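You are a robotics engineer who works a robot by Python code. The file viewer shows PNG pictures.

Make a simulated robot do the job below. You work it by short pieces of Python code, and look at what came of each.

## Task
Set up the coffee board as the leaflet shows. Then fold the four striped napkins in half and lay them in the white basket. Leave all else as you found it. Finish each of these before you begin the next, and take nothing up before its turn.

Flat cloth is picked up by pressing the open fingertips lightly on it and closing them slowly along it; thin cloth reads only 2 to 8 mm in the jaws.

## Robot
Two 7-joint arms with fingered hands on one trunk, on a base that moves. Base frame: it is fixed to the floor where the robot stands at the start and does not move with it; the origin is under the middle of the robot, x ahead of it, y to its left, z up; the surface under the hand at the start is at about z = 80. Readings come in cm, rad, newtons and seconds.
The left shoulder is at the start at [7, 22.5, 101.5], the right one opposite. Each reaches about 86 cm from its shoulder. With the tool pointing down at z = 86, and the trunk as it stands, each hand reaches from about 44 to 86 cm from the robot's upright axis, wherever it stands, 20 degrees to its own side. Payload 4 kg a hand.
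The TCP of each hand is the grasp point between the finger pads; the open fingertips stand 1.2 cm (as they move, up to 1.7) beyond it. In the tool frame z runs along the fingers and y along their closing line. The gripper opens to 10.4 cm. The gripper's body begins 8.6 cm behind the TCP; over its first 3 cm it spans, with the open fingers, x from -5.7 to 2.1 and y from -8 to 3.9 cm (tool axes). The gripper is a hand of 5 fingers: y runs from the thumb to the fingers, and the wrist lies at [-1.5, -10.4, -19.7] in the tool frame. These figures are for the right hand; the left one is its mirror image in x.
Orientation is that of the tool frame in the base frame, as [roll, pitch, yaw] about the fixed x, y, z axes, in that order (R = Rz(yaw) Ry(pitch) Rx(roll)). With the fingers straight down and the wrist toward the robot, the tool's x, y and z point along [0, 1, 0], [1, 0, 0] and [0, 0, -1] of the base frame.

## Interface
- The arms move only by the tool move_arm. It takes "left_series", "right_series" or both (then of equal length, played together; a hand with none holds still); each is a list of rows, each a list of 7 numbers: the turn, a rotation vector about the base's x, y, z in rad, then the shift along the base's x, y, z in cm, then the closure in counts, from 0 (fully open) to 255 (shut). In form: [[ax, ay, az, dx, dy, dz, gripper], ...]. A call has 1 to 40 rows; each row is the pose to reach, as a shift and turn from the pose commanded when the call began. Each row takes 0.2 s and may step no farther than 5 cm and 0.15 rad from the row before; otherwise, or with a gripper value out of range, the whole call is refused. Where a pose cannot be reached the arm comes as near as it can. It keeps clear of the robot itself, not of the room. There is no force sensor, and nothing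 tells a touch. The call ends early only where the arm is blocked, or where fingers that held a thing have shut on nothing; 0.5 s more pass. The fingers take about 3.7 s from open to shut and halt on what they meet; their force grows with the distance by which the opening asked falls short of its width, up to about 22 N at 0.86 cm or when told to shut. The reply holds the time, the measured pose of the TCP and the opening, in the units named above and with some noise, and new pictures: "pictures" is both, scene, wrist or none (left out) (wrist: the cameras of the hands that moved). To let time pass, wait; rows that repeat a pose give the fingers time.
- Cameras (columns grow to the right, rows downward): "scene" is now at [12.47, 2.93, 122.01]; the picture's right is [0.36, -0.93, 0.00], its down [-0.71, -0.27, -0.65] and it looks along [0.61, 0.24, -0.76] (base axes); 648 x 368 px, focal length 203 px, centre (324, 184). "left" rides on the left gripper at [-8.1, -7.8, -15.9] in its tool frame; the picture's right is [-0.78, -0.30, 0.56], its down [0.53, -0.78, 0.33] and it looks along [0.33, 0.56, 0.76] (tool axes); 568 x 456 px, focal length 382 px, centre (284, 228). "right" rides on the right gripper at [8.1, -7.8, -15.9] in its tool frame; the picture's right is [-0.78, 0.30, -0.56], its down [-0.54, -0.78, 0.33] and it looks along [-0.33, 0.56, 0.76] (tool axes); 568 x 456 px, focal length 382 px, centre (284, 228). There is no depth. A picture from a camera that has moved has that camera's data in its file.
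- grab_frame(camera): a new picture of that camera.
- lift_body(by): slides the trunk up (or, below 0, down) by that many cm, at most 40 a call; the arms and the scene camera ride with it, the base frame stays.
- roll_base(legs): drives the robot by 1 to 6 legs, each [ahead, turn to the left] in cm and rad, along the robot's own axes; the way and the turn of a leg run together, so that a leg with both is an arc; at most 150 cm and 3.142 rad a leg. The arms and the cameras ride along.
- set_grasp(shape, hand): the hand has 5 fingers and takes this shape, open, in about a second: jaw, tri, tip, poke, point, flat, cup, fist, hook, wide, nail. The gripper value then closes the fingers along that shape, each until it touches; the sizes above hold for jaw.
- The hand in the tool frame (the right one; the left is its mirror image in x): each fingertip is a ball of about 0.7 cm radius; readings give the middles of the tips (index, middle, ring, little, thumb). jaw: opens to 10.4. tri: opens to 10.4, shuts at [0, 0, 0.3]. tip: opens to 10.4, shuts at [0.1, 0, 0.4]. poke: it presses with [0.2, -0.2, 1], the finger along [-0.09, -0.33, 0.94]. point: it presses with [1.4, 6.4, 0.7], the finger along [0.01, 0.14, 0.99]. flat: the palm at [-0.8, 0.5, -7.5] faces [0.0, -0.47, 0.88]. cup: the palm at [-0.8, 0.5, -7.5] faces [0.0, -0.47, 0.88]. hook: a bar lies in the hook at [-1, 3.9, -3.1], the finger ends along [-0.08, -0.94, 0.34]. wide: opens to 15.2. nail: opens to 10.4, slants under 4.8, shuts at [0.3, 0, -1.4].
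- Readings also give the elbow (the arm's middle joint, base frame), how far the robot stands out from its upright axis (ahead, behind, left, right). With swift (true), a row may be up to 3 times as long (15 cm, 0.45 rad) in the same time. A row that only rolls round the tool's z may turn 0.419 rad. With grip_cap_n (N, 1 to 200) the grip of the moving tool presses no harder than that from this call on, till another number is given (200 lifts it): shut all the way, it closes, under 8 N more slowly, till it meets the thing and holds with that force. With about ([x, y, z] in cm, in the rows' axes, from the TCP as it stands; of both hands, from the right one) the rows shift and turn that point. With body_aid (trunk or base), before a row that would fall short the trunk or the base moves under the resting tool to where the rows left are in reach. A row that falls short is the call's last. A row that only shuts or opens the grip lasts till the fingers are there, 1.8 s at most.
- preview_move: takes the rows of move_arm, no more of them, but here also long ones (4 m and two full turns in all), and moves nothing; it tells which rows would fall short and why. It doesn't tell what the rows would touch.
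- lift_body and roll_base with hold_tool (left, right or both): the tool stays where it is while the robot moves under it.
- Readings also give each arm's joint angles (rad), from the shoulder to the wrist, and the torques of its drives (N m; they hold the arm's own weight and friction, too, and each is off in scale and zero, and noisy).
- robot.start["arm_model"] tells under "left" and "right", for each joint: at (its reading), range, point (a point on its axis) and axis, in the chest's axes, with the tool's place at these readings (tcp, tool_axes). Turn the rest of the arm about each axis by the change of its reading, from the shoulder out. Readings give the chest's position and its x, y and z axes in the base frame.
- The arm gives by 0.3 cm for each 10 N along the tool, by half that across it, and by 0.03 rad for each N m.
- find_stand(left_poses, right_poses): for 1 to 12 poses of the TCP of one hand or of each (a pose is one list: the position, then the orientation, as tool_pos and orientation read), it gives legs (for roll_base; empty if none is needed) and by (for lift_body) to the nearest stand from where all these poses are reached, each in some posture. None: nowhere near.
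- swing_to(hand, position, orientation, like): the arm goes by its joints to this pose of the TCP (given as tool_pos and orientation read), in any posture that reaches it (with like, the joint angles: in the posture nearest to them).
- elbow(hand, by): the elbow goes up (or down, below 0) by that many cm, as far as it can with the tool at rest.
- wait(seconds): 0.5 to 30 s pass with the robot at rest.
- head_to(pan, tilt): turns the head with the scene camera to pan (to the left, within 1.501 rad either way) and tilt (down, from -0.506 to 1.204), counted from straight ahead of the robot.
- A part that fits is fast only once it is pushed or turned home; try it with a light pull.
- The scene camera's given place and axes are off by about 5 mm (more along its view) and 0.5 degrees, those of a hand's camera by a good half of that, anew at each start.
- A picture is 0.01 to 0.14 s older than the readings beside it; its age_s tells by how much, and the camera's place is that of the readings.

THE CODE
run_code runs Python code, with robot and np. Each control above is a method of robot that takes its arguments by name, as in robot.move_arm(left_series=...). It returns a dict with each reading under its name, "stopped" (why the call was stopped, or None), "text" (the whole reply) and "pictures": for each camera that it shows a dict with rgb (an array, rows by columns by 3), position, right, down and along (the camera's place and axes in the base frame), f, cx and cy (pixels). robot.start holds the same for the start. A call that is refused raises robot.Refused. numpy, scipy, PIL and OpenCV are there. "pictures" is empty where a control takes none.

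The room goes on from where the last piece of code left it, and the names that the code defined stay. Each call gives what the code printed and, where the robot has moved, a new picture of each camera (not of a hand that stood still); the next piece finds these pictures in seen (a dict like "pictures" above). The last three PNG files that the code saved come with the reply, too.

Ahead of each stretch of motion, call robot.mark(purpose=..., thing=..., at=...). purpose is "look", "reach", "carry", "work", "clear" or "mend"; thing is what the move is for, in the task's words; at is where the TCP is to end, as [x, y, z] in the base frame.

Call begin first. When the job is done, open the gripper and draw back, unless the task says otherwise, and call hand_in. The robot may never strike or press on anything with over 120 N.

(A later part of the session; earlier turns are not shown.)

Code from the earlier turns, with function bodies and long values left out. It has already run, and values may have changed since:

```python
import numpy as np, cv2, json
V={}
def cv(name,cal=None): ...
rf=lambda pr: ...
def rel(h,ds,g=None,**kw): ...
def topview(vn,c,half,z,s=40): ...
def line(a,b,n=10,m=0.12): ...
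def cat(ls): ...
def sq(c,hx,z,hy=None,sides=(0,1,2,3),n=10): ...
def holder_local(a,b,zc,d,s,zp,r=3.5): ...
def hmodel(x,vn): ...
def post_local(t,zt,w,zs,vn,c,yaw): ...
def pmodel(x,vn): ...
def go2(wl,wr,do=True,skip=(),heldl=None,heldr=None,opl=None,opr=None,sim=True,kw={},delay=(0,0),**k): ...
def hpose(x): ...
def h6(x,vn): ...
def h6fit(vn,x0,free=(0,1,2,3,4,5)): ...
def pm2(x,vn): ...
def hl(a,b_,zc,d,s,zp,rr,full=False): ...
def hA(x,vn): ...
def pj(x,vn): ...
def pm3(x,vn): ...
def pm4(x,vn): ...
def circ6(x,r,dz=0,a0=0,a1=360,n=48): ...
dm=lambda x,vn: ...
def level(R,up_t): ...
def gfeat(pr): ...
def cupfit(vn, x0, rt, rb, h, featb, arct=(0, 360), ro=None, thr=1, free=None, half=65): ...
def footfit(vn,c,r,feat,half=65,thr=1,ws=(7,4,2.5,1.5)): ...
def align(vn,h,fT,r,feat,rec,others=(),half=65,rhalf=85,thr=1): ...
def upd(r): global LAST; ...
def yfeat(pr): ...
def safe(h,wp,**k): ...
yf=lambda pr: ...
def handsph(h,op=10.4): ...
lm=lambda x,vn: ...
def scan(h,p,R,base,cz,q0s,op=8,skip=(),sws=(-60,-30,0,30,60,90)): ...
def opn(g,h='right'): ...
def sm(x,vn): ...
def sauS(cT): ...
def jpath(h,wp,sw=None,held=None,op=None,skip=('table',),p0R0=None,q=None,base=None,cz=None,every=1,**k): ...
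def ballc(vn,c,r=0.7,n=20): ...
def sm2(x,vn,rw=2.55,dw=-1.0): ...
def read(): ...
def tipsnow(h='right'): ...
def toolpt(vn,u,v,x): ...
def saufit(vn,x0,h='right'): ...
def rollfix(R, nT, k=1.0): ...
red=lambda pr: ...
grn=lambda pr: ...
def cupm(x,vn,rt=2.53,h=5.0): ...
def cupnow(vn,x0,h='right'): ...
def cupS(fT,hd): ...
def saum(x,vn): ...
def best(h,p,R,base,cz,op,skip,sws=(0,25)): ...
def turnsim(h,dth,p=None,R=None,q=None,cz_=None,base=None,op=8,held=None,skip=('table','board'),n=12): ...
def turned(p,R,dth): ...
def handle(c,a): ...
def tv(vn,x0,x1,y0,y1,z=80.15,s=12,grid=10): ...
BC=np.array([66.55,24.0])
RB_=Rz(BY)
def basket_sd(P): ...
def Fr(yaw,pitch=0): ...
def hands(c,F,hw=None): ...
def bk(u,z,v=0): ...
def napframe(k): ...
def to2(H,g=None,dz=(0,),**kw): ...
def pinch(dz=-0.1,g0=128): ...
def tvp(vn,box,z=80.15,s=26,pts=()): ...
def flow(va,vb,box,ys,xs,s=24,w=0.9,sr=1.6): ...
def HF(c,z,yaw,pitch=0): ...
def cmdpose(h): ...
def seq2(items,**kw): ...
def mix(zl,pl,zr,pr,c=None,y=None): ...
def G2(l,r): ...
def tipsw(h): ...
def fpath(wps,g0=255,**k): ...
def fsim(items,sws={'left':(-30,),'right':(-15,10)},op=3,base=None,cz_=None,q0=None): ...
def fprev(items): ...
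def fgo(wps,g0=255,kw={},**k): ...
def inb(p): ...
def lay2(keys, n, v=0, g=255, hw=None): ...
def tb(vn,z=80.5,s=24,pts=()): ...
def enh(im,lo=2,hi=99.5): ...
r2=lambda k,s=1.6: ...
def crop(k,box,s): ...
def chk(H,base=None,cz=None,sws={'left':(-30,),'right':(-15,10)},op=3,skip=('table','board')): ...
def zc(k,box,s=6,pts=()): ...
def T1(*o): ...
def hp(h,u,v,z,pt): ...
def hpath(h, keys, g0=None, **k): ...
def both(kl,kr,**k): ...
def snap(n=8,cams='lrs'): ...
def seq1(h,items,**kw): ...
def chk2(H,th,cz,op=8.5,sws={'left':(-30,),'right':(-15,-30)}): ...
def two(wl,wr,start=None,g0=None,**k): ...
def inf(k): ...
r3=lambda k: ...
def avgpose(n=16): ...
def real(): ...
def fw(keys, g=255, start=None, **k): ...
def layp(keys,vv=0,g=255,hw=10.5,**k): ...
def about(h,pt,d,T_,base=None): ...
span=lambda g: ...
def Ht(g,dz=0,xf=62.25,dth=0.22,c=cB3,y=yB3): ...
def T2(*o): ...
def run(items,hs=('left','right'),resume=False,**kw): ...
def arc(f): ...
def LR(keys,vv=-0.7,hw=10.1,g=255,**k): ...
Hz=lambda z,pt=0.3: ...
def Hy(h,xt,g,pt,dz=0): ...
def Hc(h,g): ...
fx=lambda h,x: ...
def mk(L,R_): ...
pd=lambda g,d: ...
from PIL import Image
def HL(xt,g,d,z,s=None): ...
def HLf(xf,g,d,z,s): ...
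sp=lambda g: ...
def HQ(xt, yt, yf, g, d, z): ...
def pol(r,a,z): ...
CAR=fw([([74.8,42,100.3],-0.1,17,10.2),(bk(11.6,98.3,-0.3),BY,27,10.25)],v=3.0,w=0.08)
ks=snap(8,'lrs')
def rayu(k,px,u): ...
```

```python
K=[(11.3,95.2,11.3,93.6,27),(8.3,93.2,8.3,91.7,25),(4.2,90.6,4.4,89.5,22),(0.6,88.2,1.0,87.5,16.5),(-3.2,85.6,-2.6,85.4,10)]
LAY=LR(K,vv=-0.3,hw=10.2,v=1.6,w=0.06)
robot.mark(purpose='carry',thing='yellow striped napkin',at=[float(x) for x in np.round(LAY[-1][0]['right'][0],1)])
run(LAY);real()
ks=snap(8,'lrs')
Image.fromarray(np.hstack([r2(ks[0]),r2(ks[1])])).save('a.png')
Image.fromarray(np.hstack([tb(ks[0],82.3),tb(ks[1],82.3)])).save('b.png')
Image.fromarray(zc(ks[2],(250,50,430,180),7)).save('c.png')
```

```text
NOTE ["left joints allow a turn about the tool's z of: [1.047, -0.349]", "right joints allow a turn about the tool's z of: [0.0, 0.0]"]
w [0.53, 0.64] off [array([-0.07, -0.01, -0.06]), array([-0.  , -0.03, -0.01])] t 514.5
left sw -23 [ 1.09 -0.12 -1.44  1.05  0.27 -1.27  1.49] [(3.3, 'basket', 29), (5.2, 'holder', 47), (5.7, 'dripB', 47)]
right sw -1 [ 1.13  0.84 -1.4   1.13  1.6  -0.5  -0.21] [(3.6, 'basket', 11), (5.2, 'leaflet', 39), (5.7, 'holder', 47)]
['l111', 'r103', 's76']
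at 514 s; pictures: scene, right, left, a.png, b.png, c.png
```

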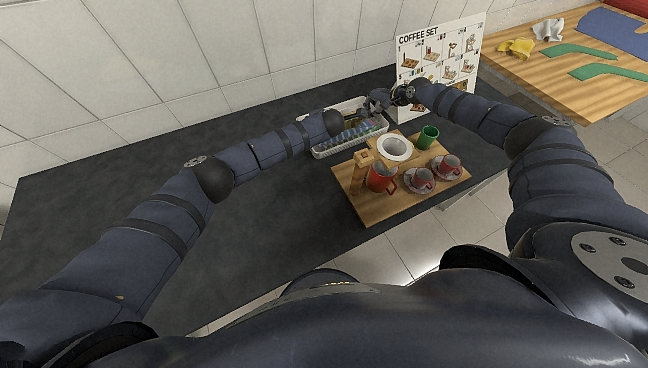

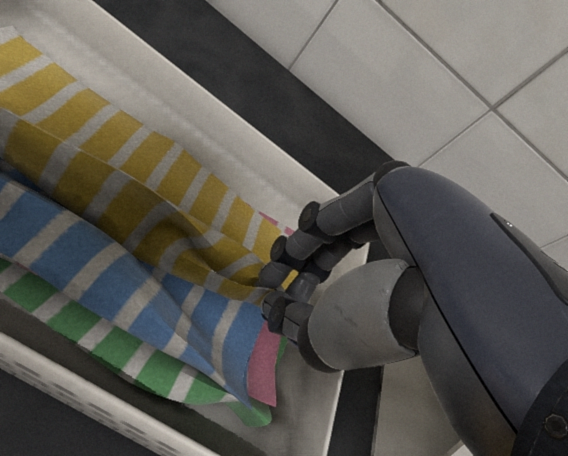

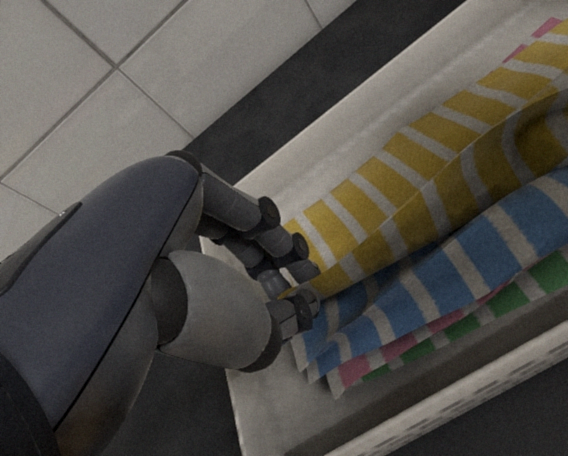

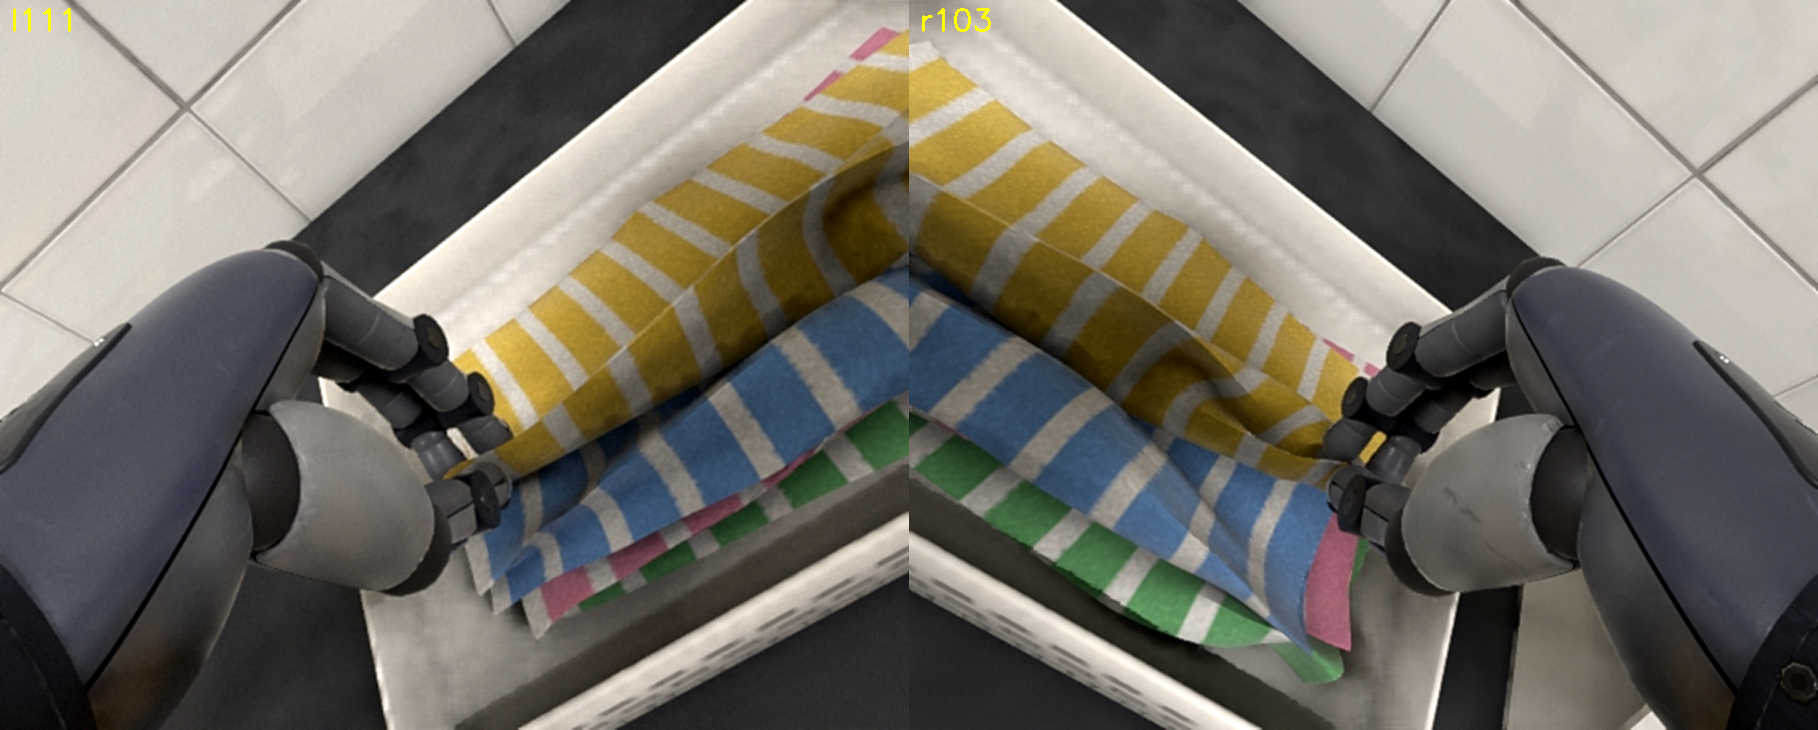

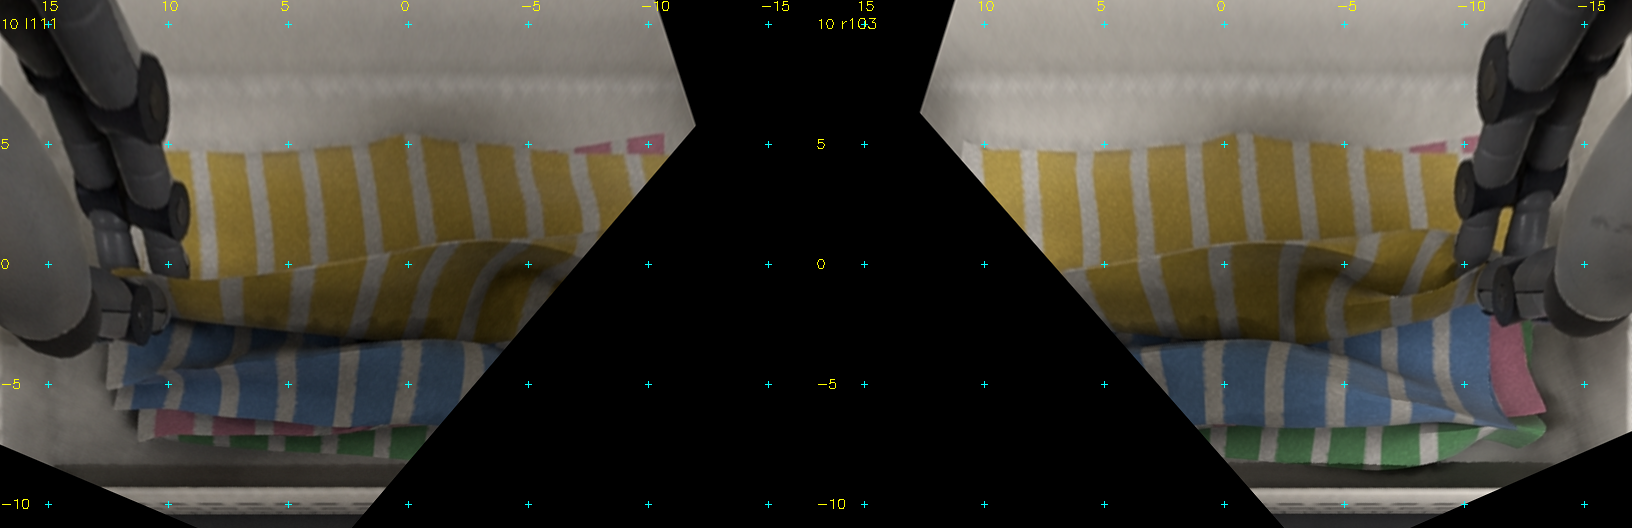

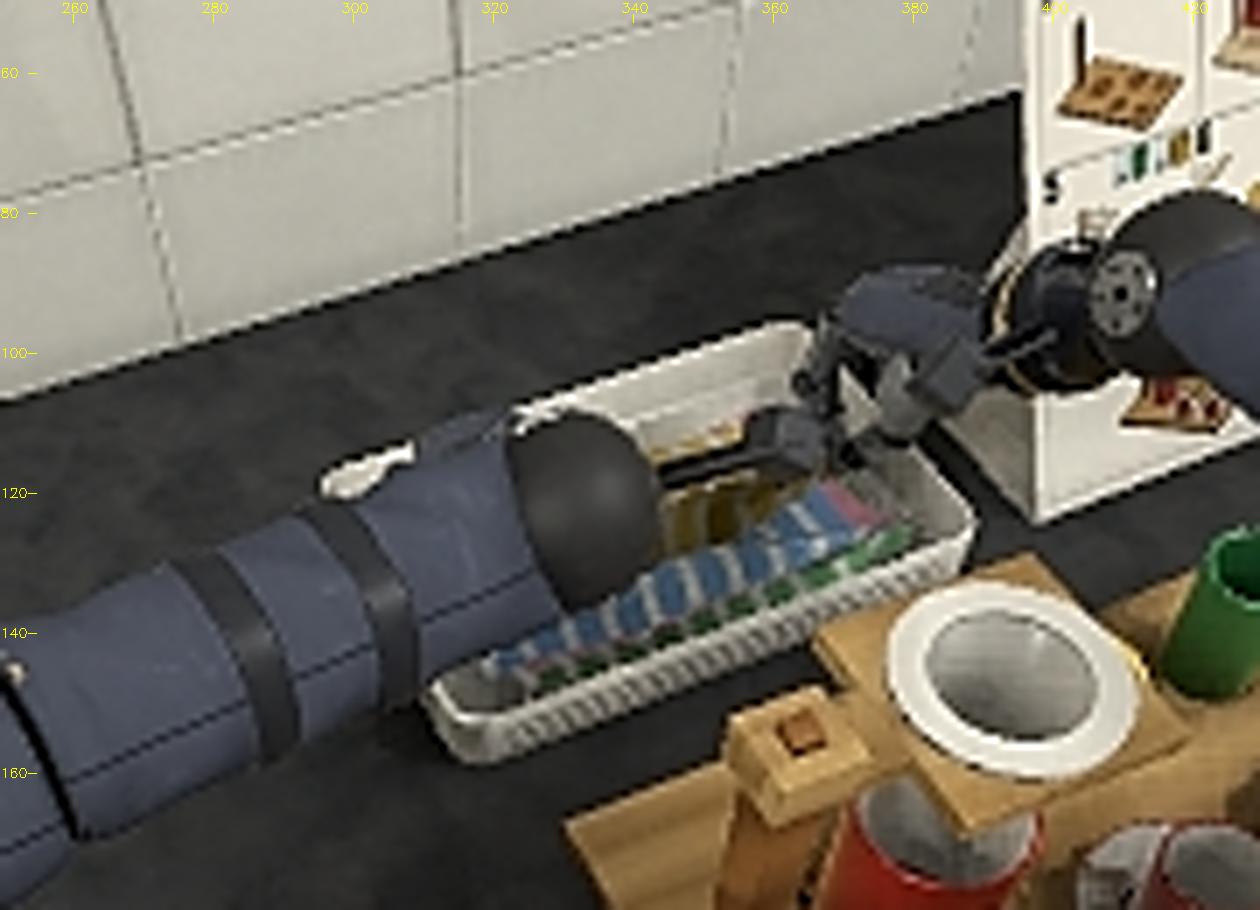

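```python
K=[(-5.8,85.3,-5.2,85.0,8)]
L2=LR(K,vv=-0.3,hw=10.3,v=0.9,w=0.04)
print(len(L2),fprev(L2));fsim(L2,sws={'left':(-23,),'right':(-20,0)},op=4)
```

```text
5 every row is in reach
left -23 n 5 err 0.0 q4 1.07 1.14 [(0.6, 'basket', 30, 4), (3.1, 'holder', 47, 4), (3.7, 'dripB', 47, 4)]
right -20 n 5 err 0.0 q4 1.14 1.23 [(1.0, 'basket', 30, 4), (3.8, 'holder', 47, 4), (5.2, 'leaflet', 18, 0)]
right 0 n 5 err 0.0 q4 1.14 1.22 [(1.0, 'basket', 30, 4), (3.8, 'holder', 47, 4), (5.2, 'leaflet', 18, 0)]
at 514 s; pictures: scene
```

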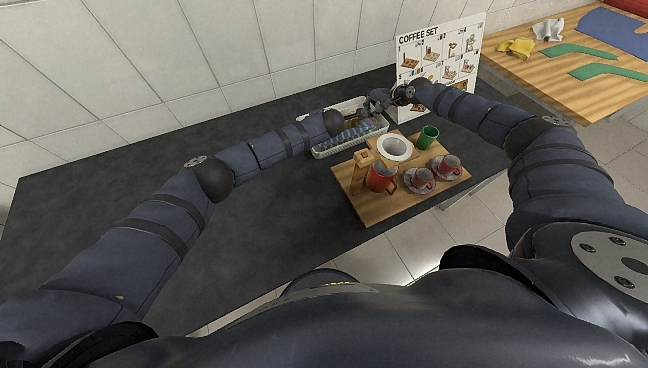

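```python
K=[(-5.7,85.5,-5.2,85.2,4)]
L2=LR(K,vv=-0.3,hw=10.3,v=0.9,w=0.04)
t=fprev(L2);print(len(L2),t);fsim(L2,sws={'left':(-23,),'right':(0,)},op=1);fsim(L2,sws={'left':(-23,),'right':(0,)},op=2.5)
if 'every row' in t:
    robot.mark(purpose='carry',thing='yellow striped napkin',at=[float(x) for x in np.round(L2[-1][0]['right'][0],1)])
    run(L2);real()
    ks=snap(8,'lrs')
    Image.fromarray(np.hstack([r2(ks[0]),r2(ks[1])])).save('a.png')
    Image.fromarray(np.hstack([tb(ks[0],82.3),tb(ks[1],82.3)])).save('b.png')
```

```text
5 every row is in reach
left -23 n 5 err 0.0 q4 1.06 1.11 [(2.2, 'basket', 30, 4), (4.6, 'holder', 47, 4), (5.1, 'dripB', 47, 4)]
right 0 n 5 err 0.0 q4 1.14 1.18 [(2.4, 'basket', 29, 4), (5.1, 'holder', 47, 4), (5.2, 'leaflet', 18, 0)]
left -23 n 5 err 0.0 q4 1.06 1.11 [(1.5, 'basket', 30, 4), (4.6, 'holder', 47, 4), (5.1, 'dripB', 47, 4)]
right 0 n 5 err 0.0 q4 1.14 1.18 [(1.9, 'basket', 30, 4), (5.1, 'holder', 47, 4), (5.2, 'leaflet', 18, 0)]
NOTE ["left joints allow a turn about the tool's z of: [1.92, -0.524]", "right joints allow a turn about the tool's z of: [0.0, -0.873]"]
w [0.53, 0.64] off [array([-0.02, -0.01, -0.05]), array([0.01, 0.01, 0.  ])] t 515.8
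left sw -20 [ 1.13 -0.11 -1.49  1.11  0.41 -1.31  1.51] [(1.3, 'basket', 30), (4.6, 'holder', 47), (5.1, 'dripB', 47)]
right sw 1 [ 1.16  0.88 -1.44  1.19  1.56 -0.59 -0.12] [(1.6, 'basket', 30), (5.0, 'holder', 47), (5.1, 'leaflet', 18)]
['l112', 'r104', 's77']
at 516 s; pictures: scene, right, left, a.png, b.png
```

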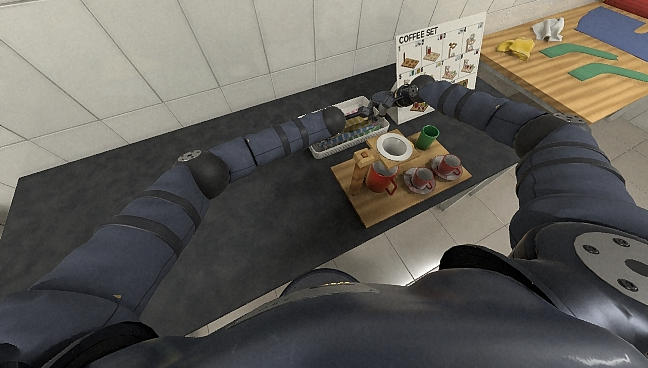

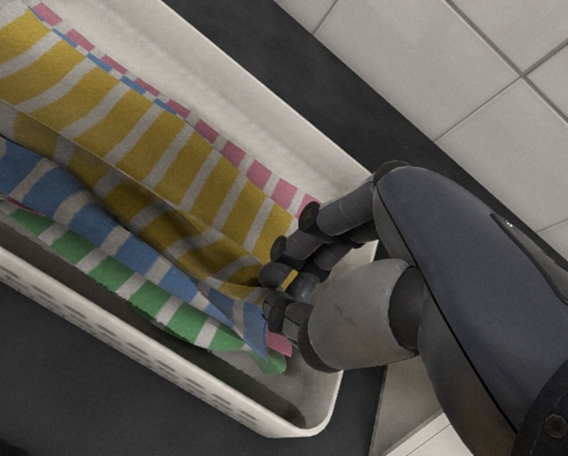

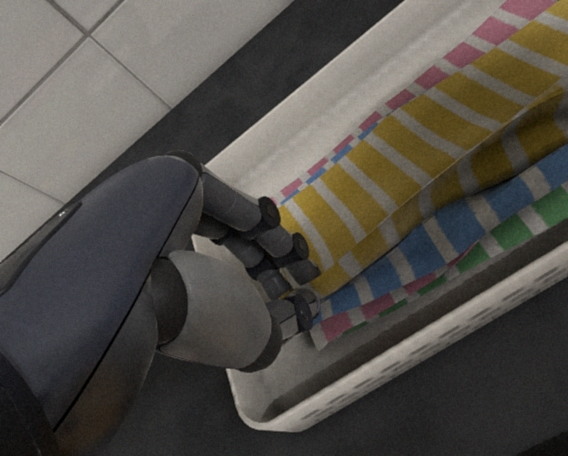

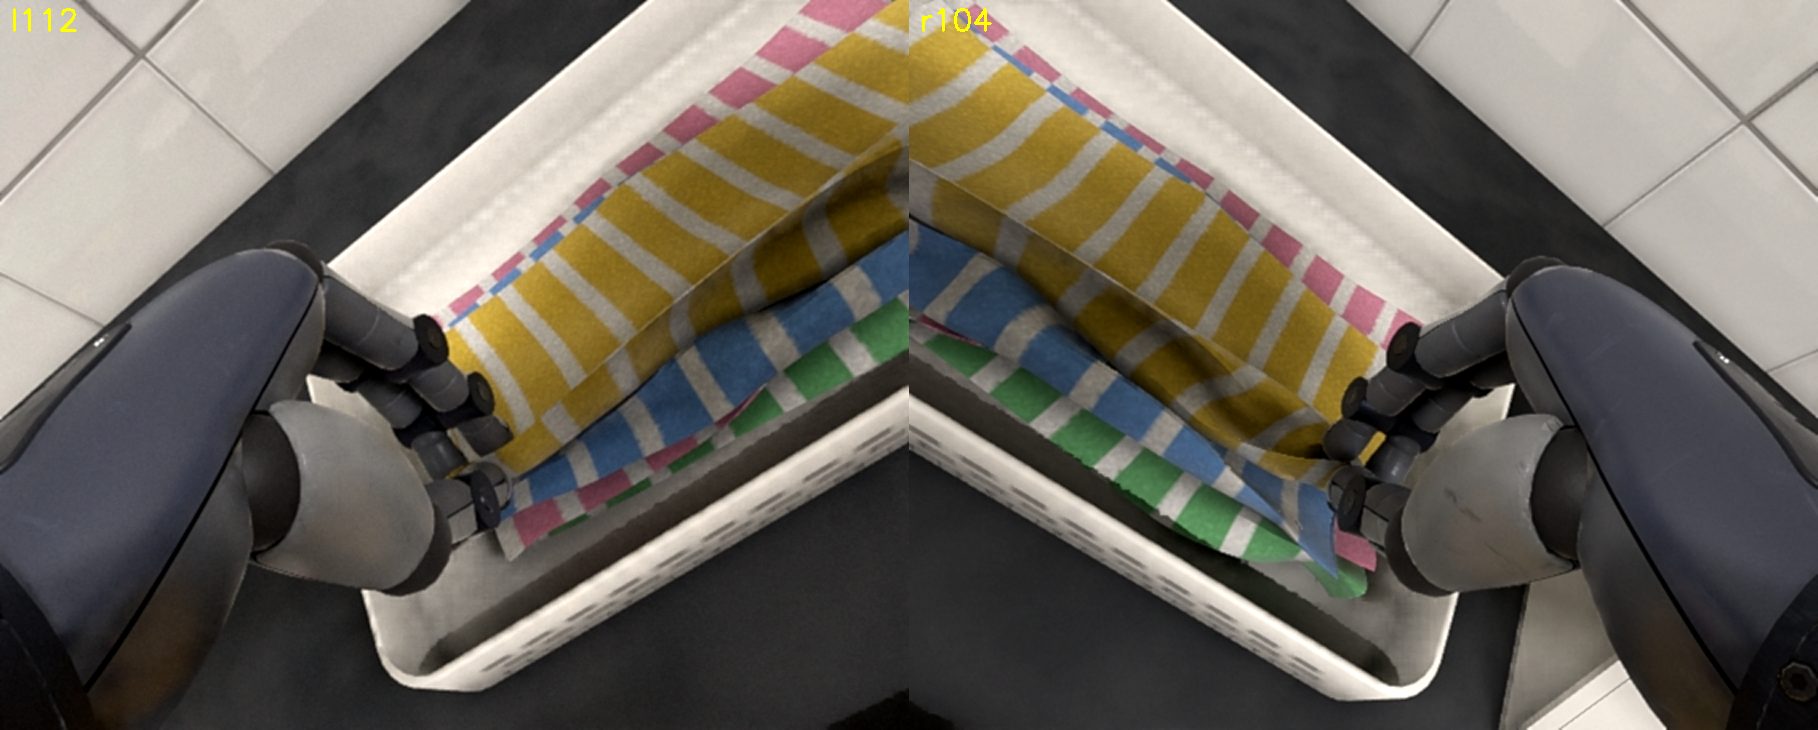

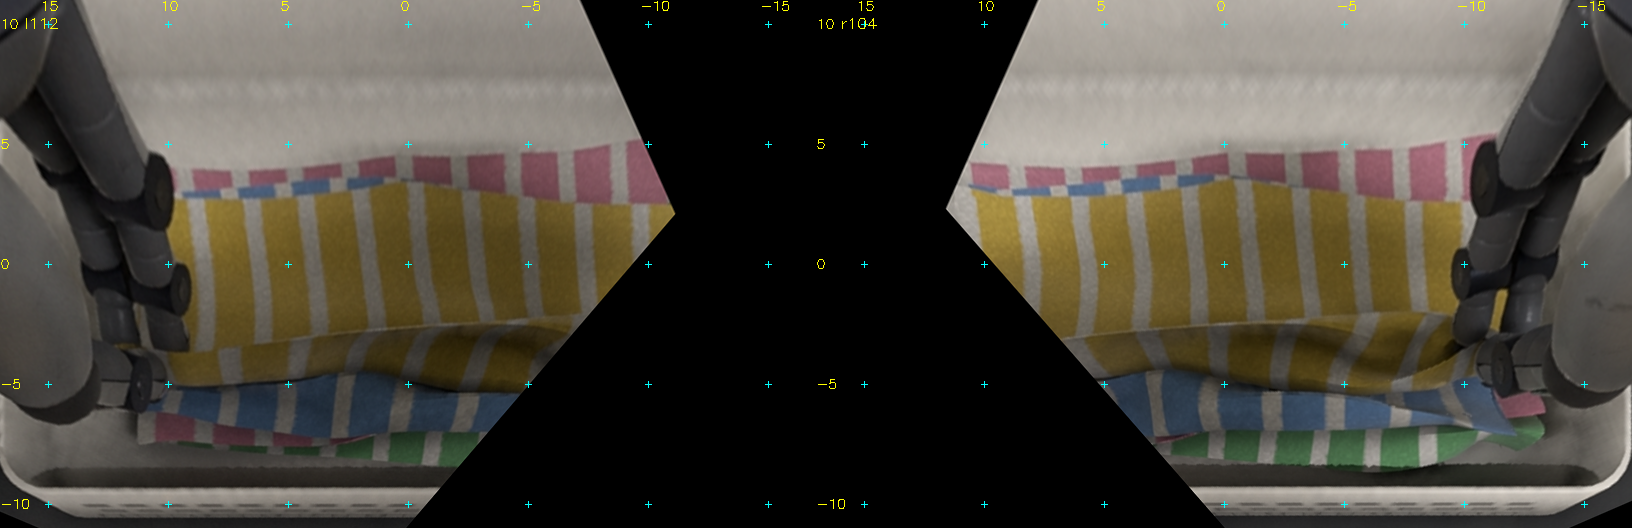

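```python
robot.mark(purpose='clear',thing='yellow striped napkin',at=[float(x) for x in np.round(bk(-4.6,93,-10.9),1)])
def HH(uL,zL,uR,zR,pt,hw=10.3,vv=-0.3): return {'left':hp('left',uL,vv+hw,zL,pt),'right':hp('right',uR,vv-hw,zR,pt)}
it=[(HH(-5.8,85.5,-5.3,85.25,4),232),(HH(-6.1,85.6,-5.6,85.4,4),218),(HH(-6.5,85.75,-6.0,85.6,3.5),208),(HH(-6.9,86.0,-6.4,85.9,3),204),(HH(-7.2,86.5,-6.7,86.4,3),202),(HH(-7.3,87.4,-6.8,87.3,3),200),(HH(-7.0,88.8,-6.6,88.7,4),198),(HH(-6.3,90.6,-6.0,90.5,5.5),196),(HH(-5.4,92.2,-5.2,92.1,7),194),(HH(-4.7,93,-4.6,93,8),192)]
t=fprev(it);print(t);fsim(it+it[-1:],sws={'left':(-20,),'right':(0,)},op=2.2);fsim(it[1:],sws={'left':(-20,),'right':(0,)},op=2.2)
```

```text
every row is in reach
left -20 n 11 err 0.0 q4 1.11 1.23 [(1.2, 'basket', 30, 2), (3.9, 'holder', 47, 4), (4.4, 'dripB', 47, 4)]
right 0 n 11 err 0.0 q4 1.19 1.33 [(1.5, 'basket', 30, 2), (4.4, 'holder', 47, 4), (5.2, 'leaflet', 18, 0)]
left -20 n 9 err 0.0 q4 1.13 1.23 [(1.2, 'basket', 30, 2), (4.0, 'holder', 47, 2), (4.5, 'dripB', 47, 2)]
right 0 n 9 err 0.0 q4 1.21 1.32 [(1.4, 'basket', 30, 2), (4.5, 'holder', 47, 2), (5.2, 'leaflet', 18, 0)]
at 516 s; pictures: scene
```

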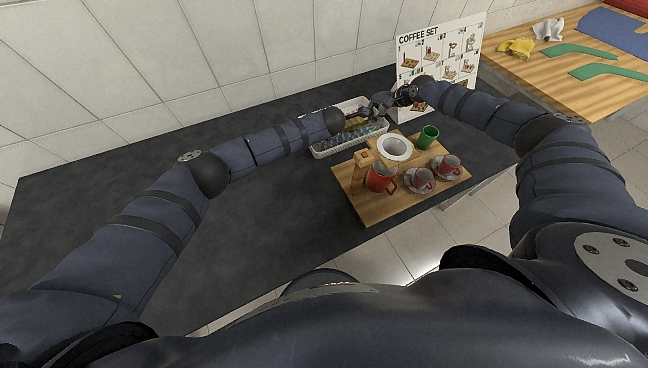

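```python
run(it,resume=True);real()
ks=snap(8,'lrs')
Image.fromarray(np.hstack([r2(ks[0]),r2(ks[1])])).save('a.png')
Image.fromarray(np.hstack([tb(ks[0],82.5),tb(ks[1],82.5)])).save('b.png')
Image.fromarray(zc(ks[2],(250,50,430,180),7)).save('c.png')
```

```text
NOTE ["left joints allow a turn about the tool's z of: [2.094, -0.524]", "right joints allow a turn about the tool's z of: [2.443, -1.047]"]
w [2.42, 2.6] off [array([-0.11,  0.01,  0.  ]), array([0.05, 0.02, 0.02])] t 518.3
left sw -14 [ 1.28 -0.08 -1.5   1.22  0.49 -1.41  1.53] [(8.2, 'basket', 30), (8.4, 'holder', 46), (8.8, 'dripB', 47)]
right sw -1 [ 1.27  0.96 -1.43  1.32  1.53 -0.65 -0.04] [(6.3, 'leaflet', 18), (8.3, 'basket', 30), (8.7, 'holder', 47)]
['l113', 'r105', 's78']
at 518 s; pictures: scene, right, left, a.png, b.png, c.png
```

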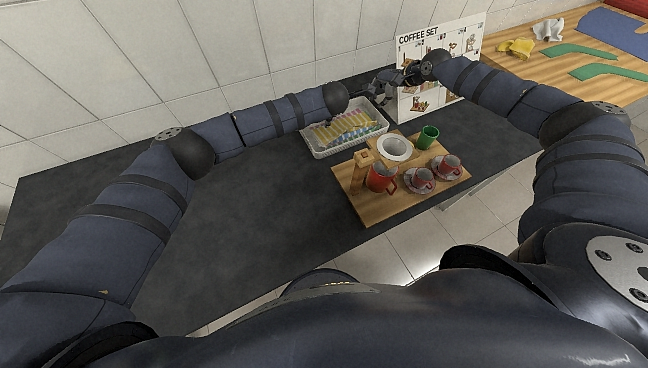

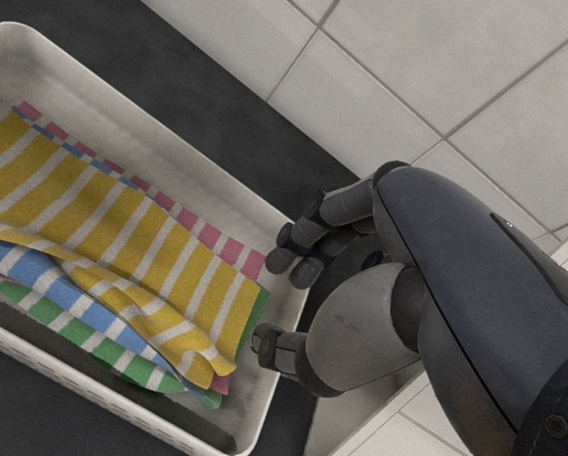

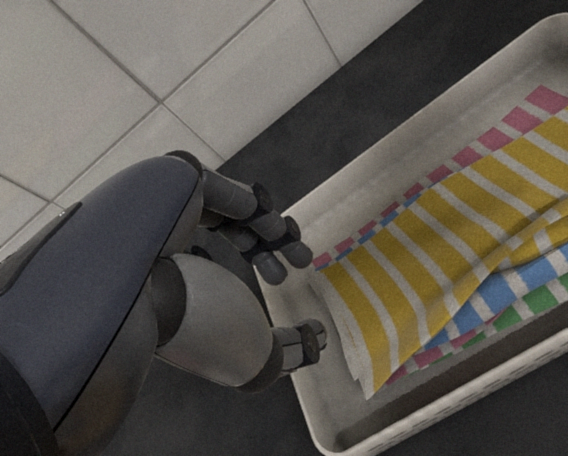

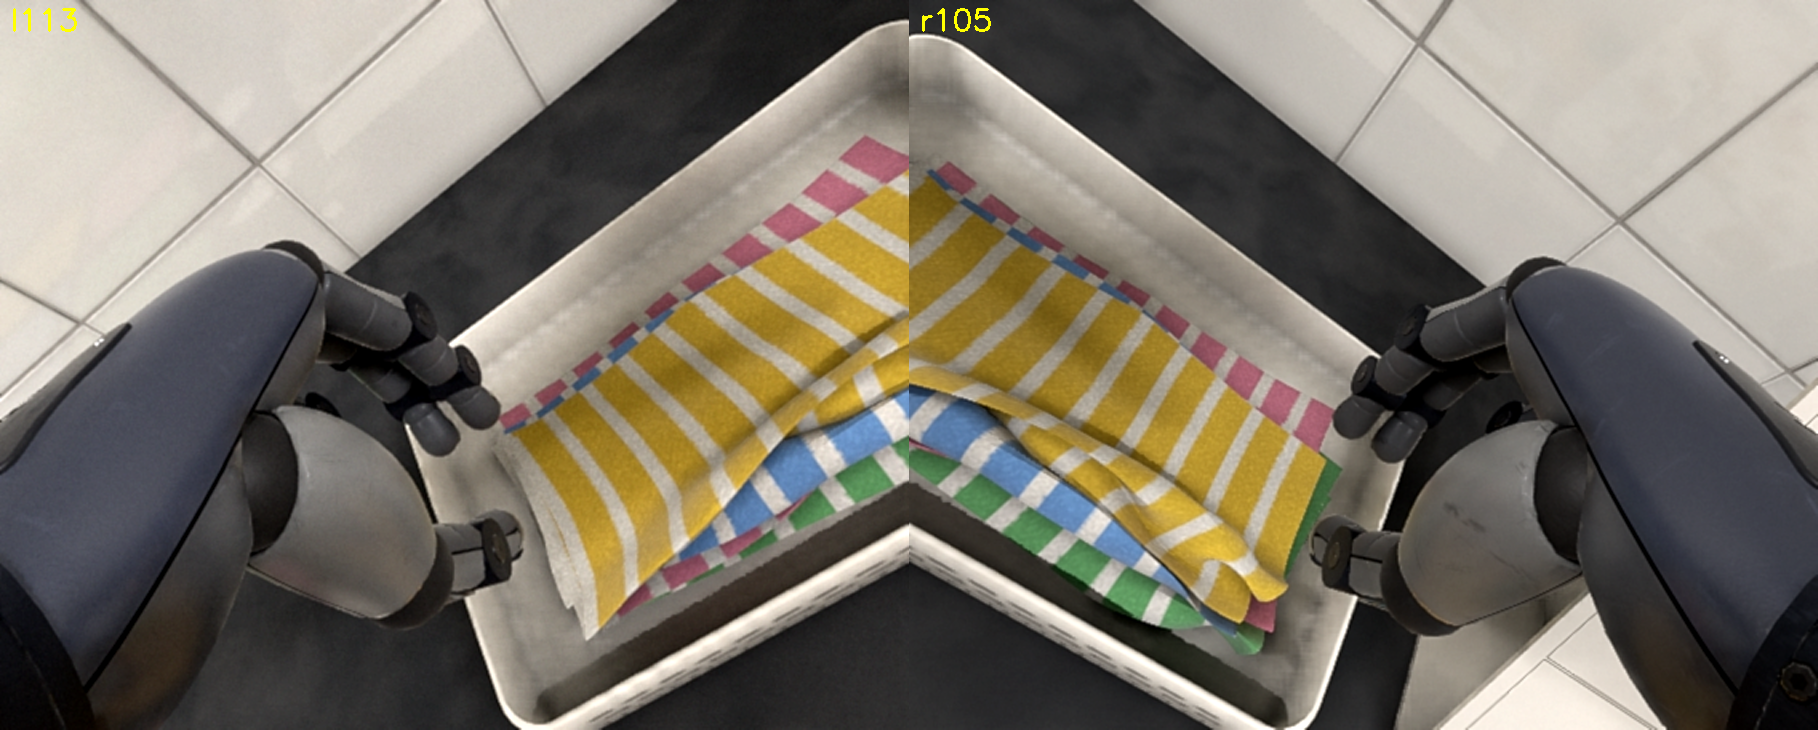

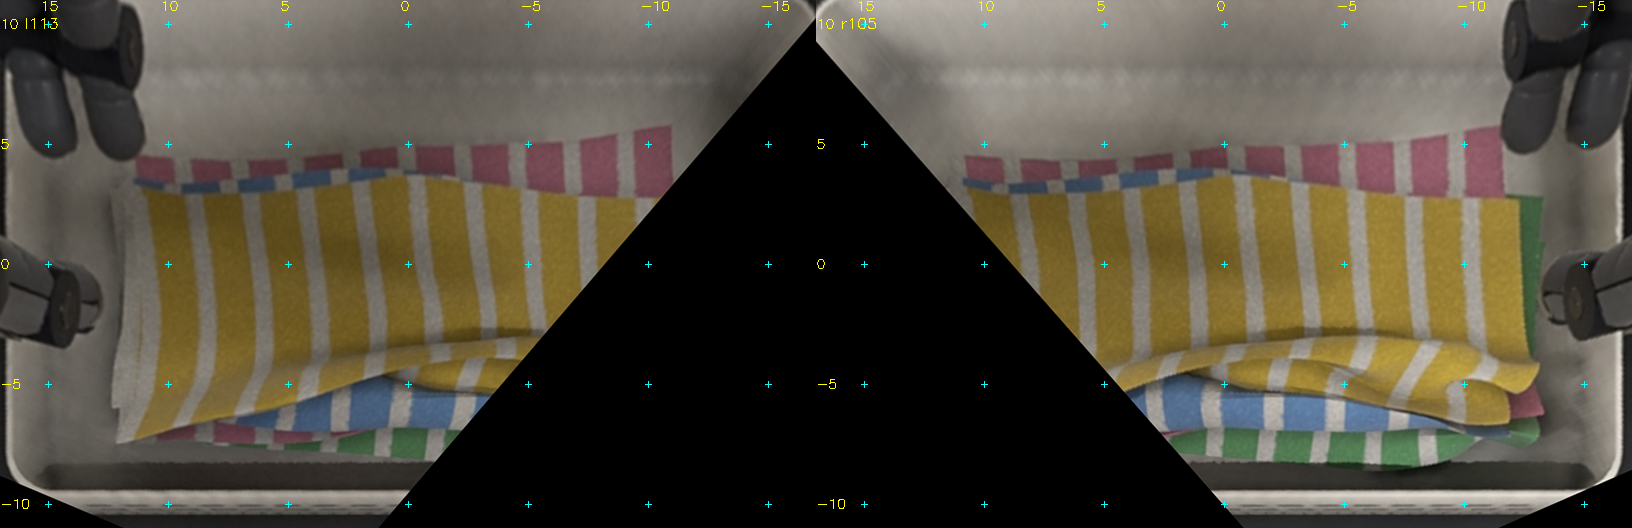

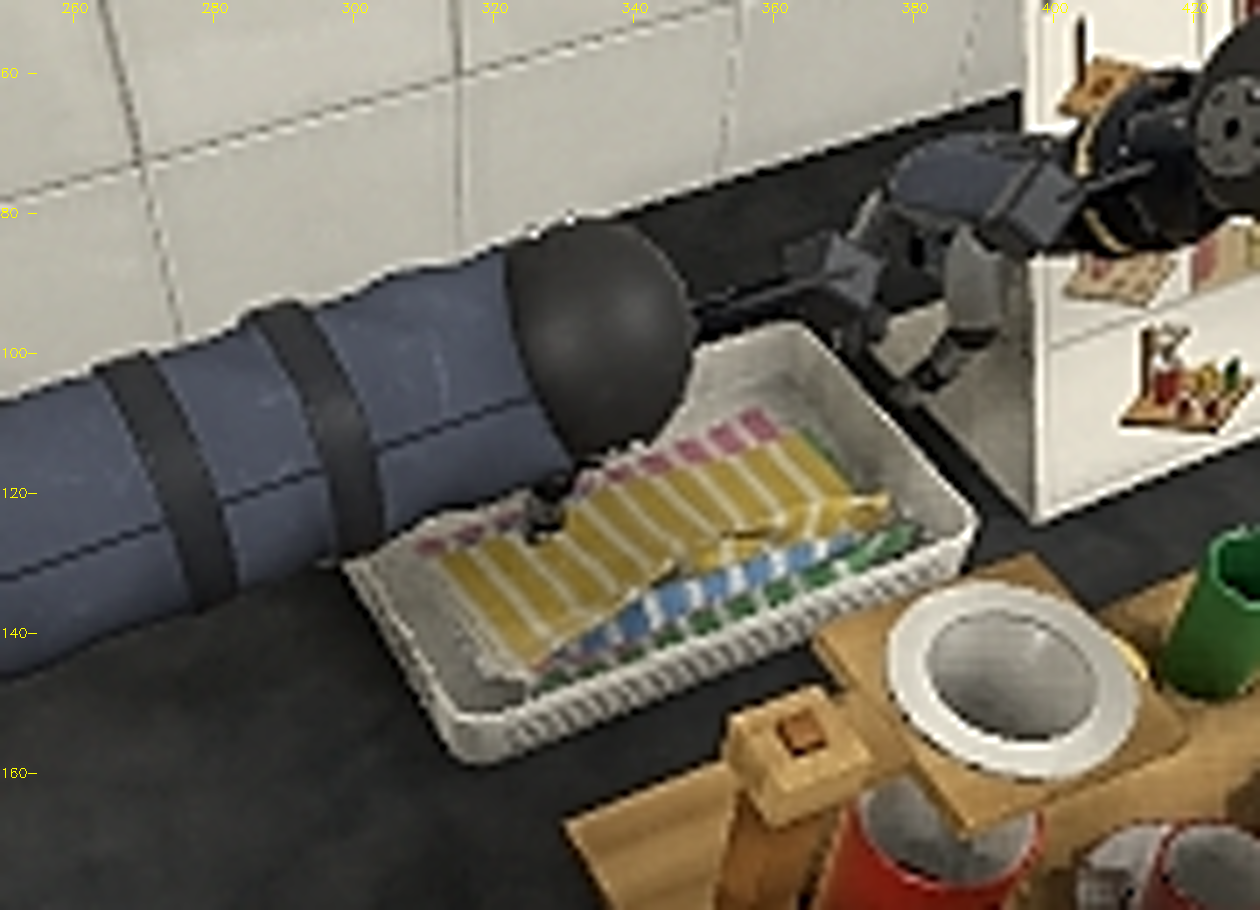

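```python
ks=snap(24,'lr')
Image.fromarray(zc(ks[1],(0,180,290,430),5)).save('a.png')
Image.fromarray(zc(ks[0],(290,170,568,420),5)).save('b.png')
for k in ks: print(np.round(inb(np.array(cv(k)['position'])),1))
```

```text
['l114', 'r106']
[-15.4   4.6 108.2]
[-15.5  -4.5 108.5]
at 518 s; pictures: a.png, b.png
```

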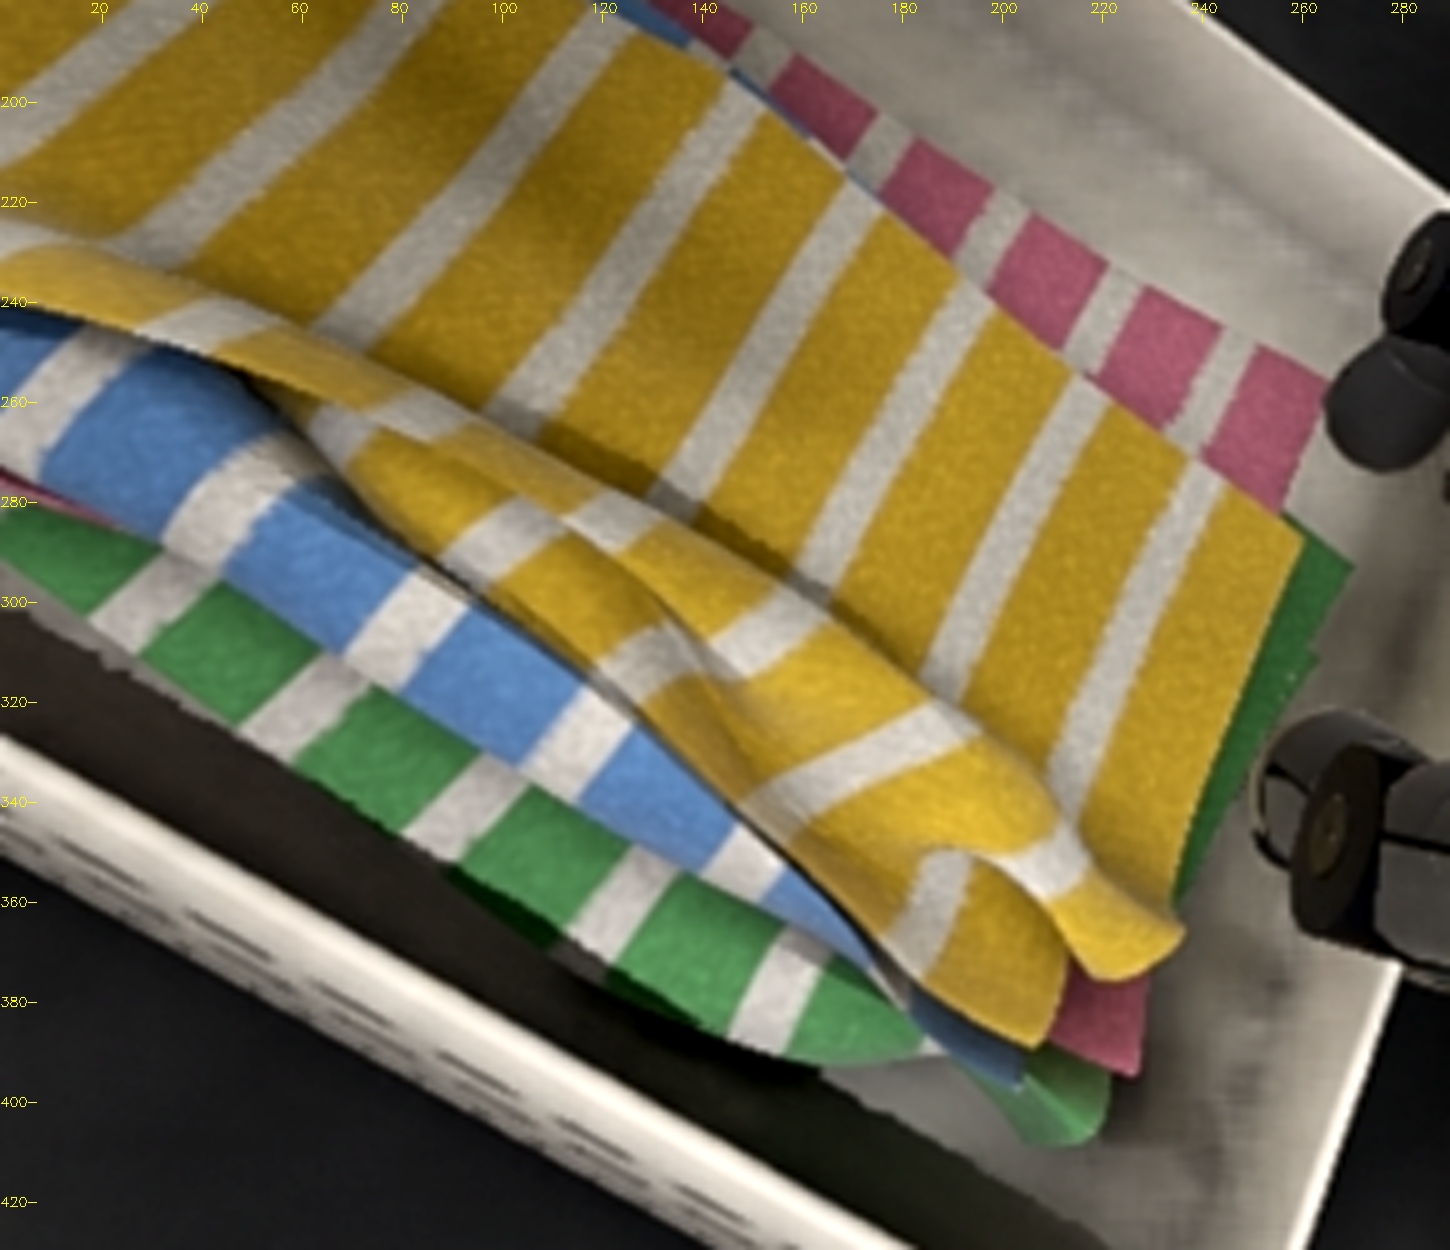

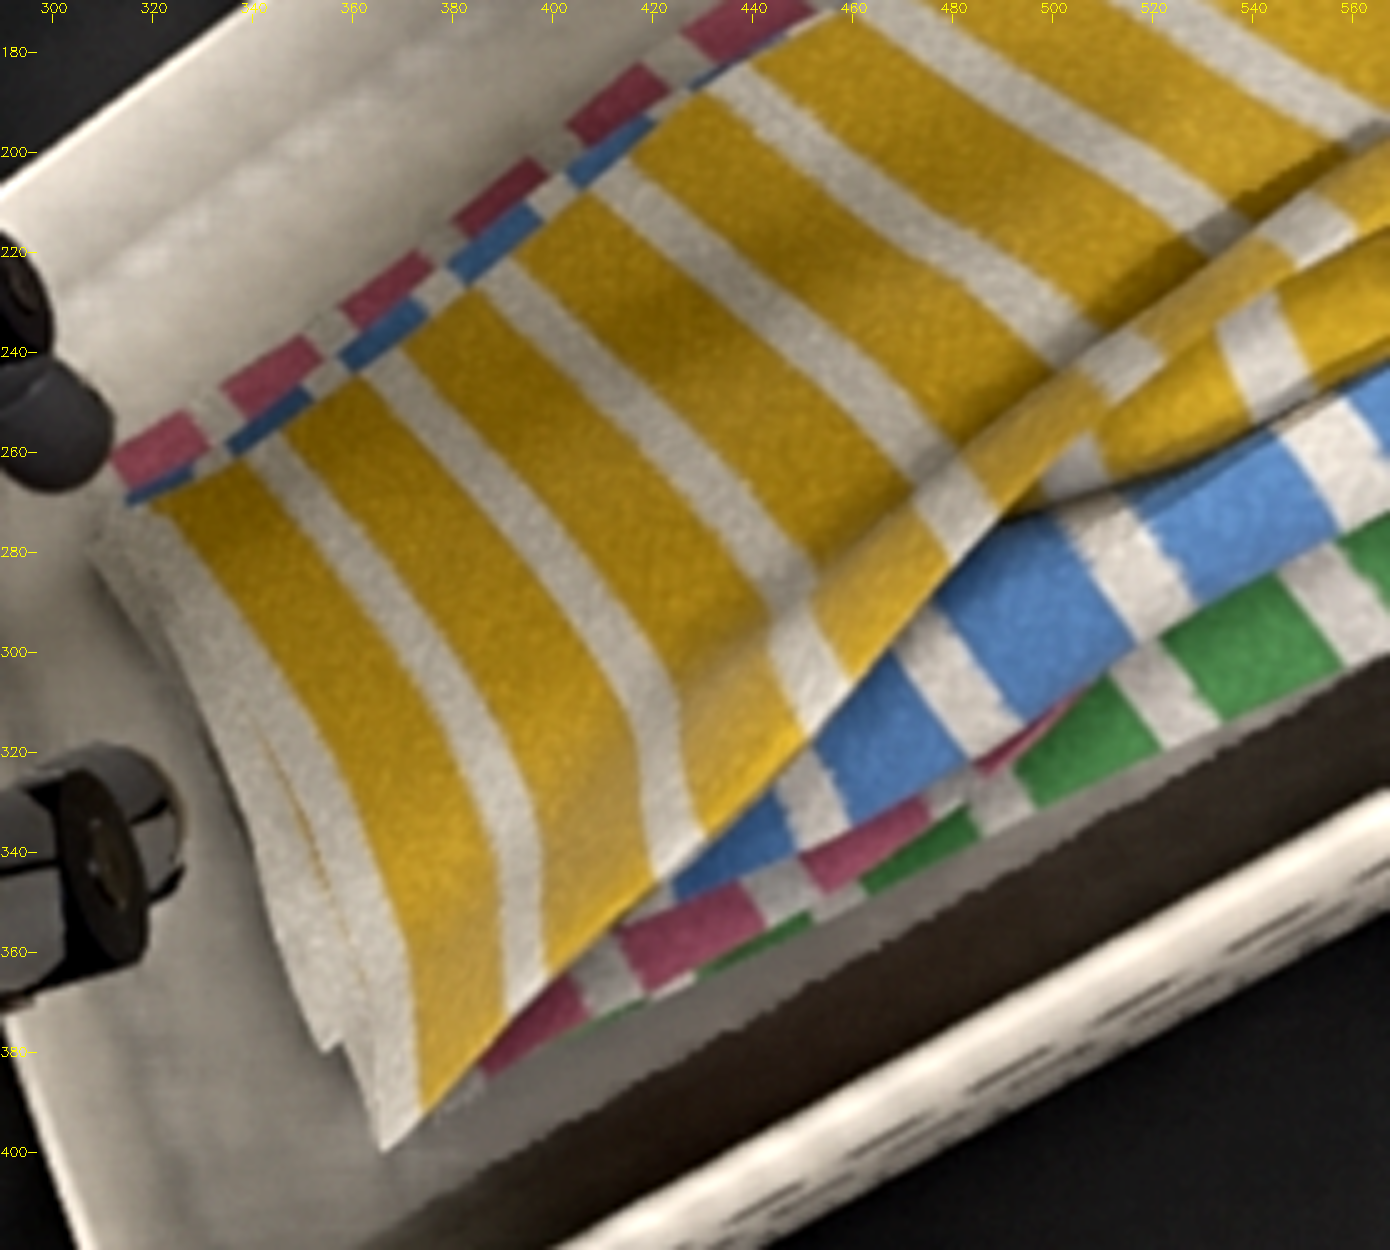

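```python
print('roll top a',T1(('r106',78.5,262),('l114',513.5,243)))
print('roll top b',T1(('r106',121,283),('l114',551.5,215.5)))
print('roll edge a',T1(('r106',86,268),('l114',523,241.5)))
print('roll edge c',T1(('r106',42,251),('l114',489,274)))
print('lower fold',T1(('r106',97.5,298),('l114',551.5,248)))
print('lower fold2',T1(('r106',69,274),('l114',510.5,266)))
print('hem',T1(('r106',145,195.5),('l114',428,188.5)),T1(('r106',152.5,201),('l114',438,182)))
Image.fromarray(np.hstack([tb('l114',84,s=24),tb('r106',84,s=24)])).save('b.png')
```

```text
roll top a (array([-5.12, -0.6 , 85.49]), np.float64(1.0))
roll top b (array([-4.67, -3.22, 85.06]), np.float64(0.2))
roll edge a (array([-5.11, -1.1 , 85.16]), np.float64(0.0))
roll edge c (array([-5.5 ,  1.44, 84.75]), np.float64(0.3))
lower fold (array([-5.34, -2.53, 82.8 ]), np.float64(0.0))
lower fold2 (array([-4.84, -0.17, 82.44]), np.float64(0.1))
hem (array([ 4.93, -0.01, 80.91]), np.float64(0.5)) (array([ 4.51, -0.84, 81.43]), np.float64(0.5))
at 518 s; pictures: b.png
```

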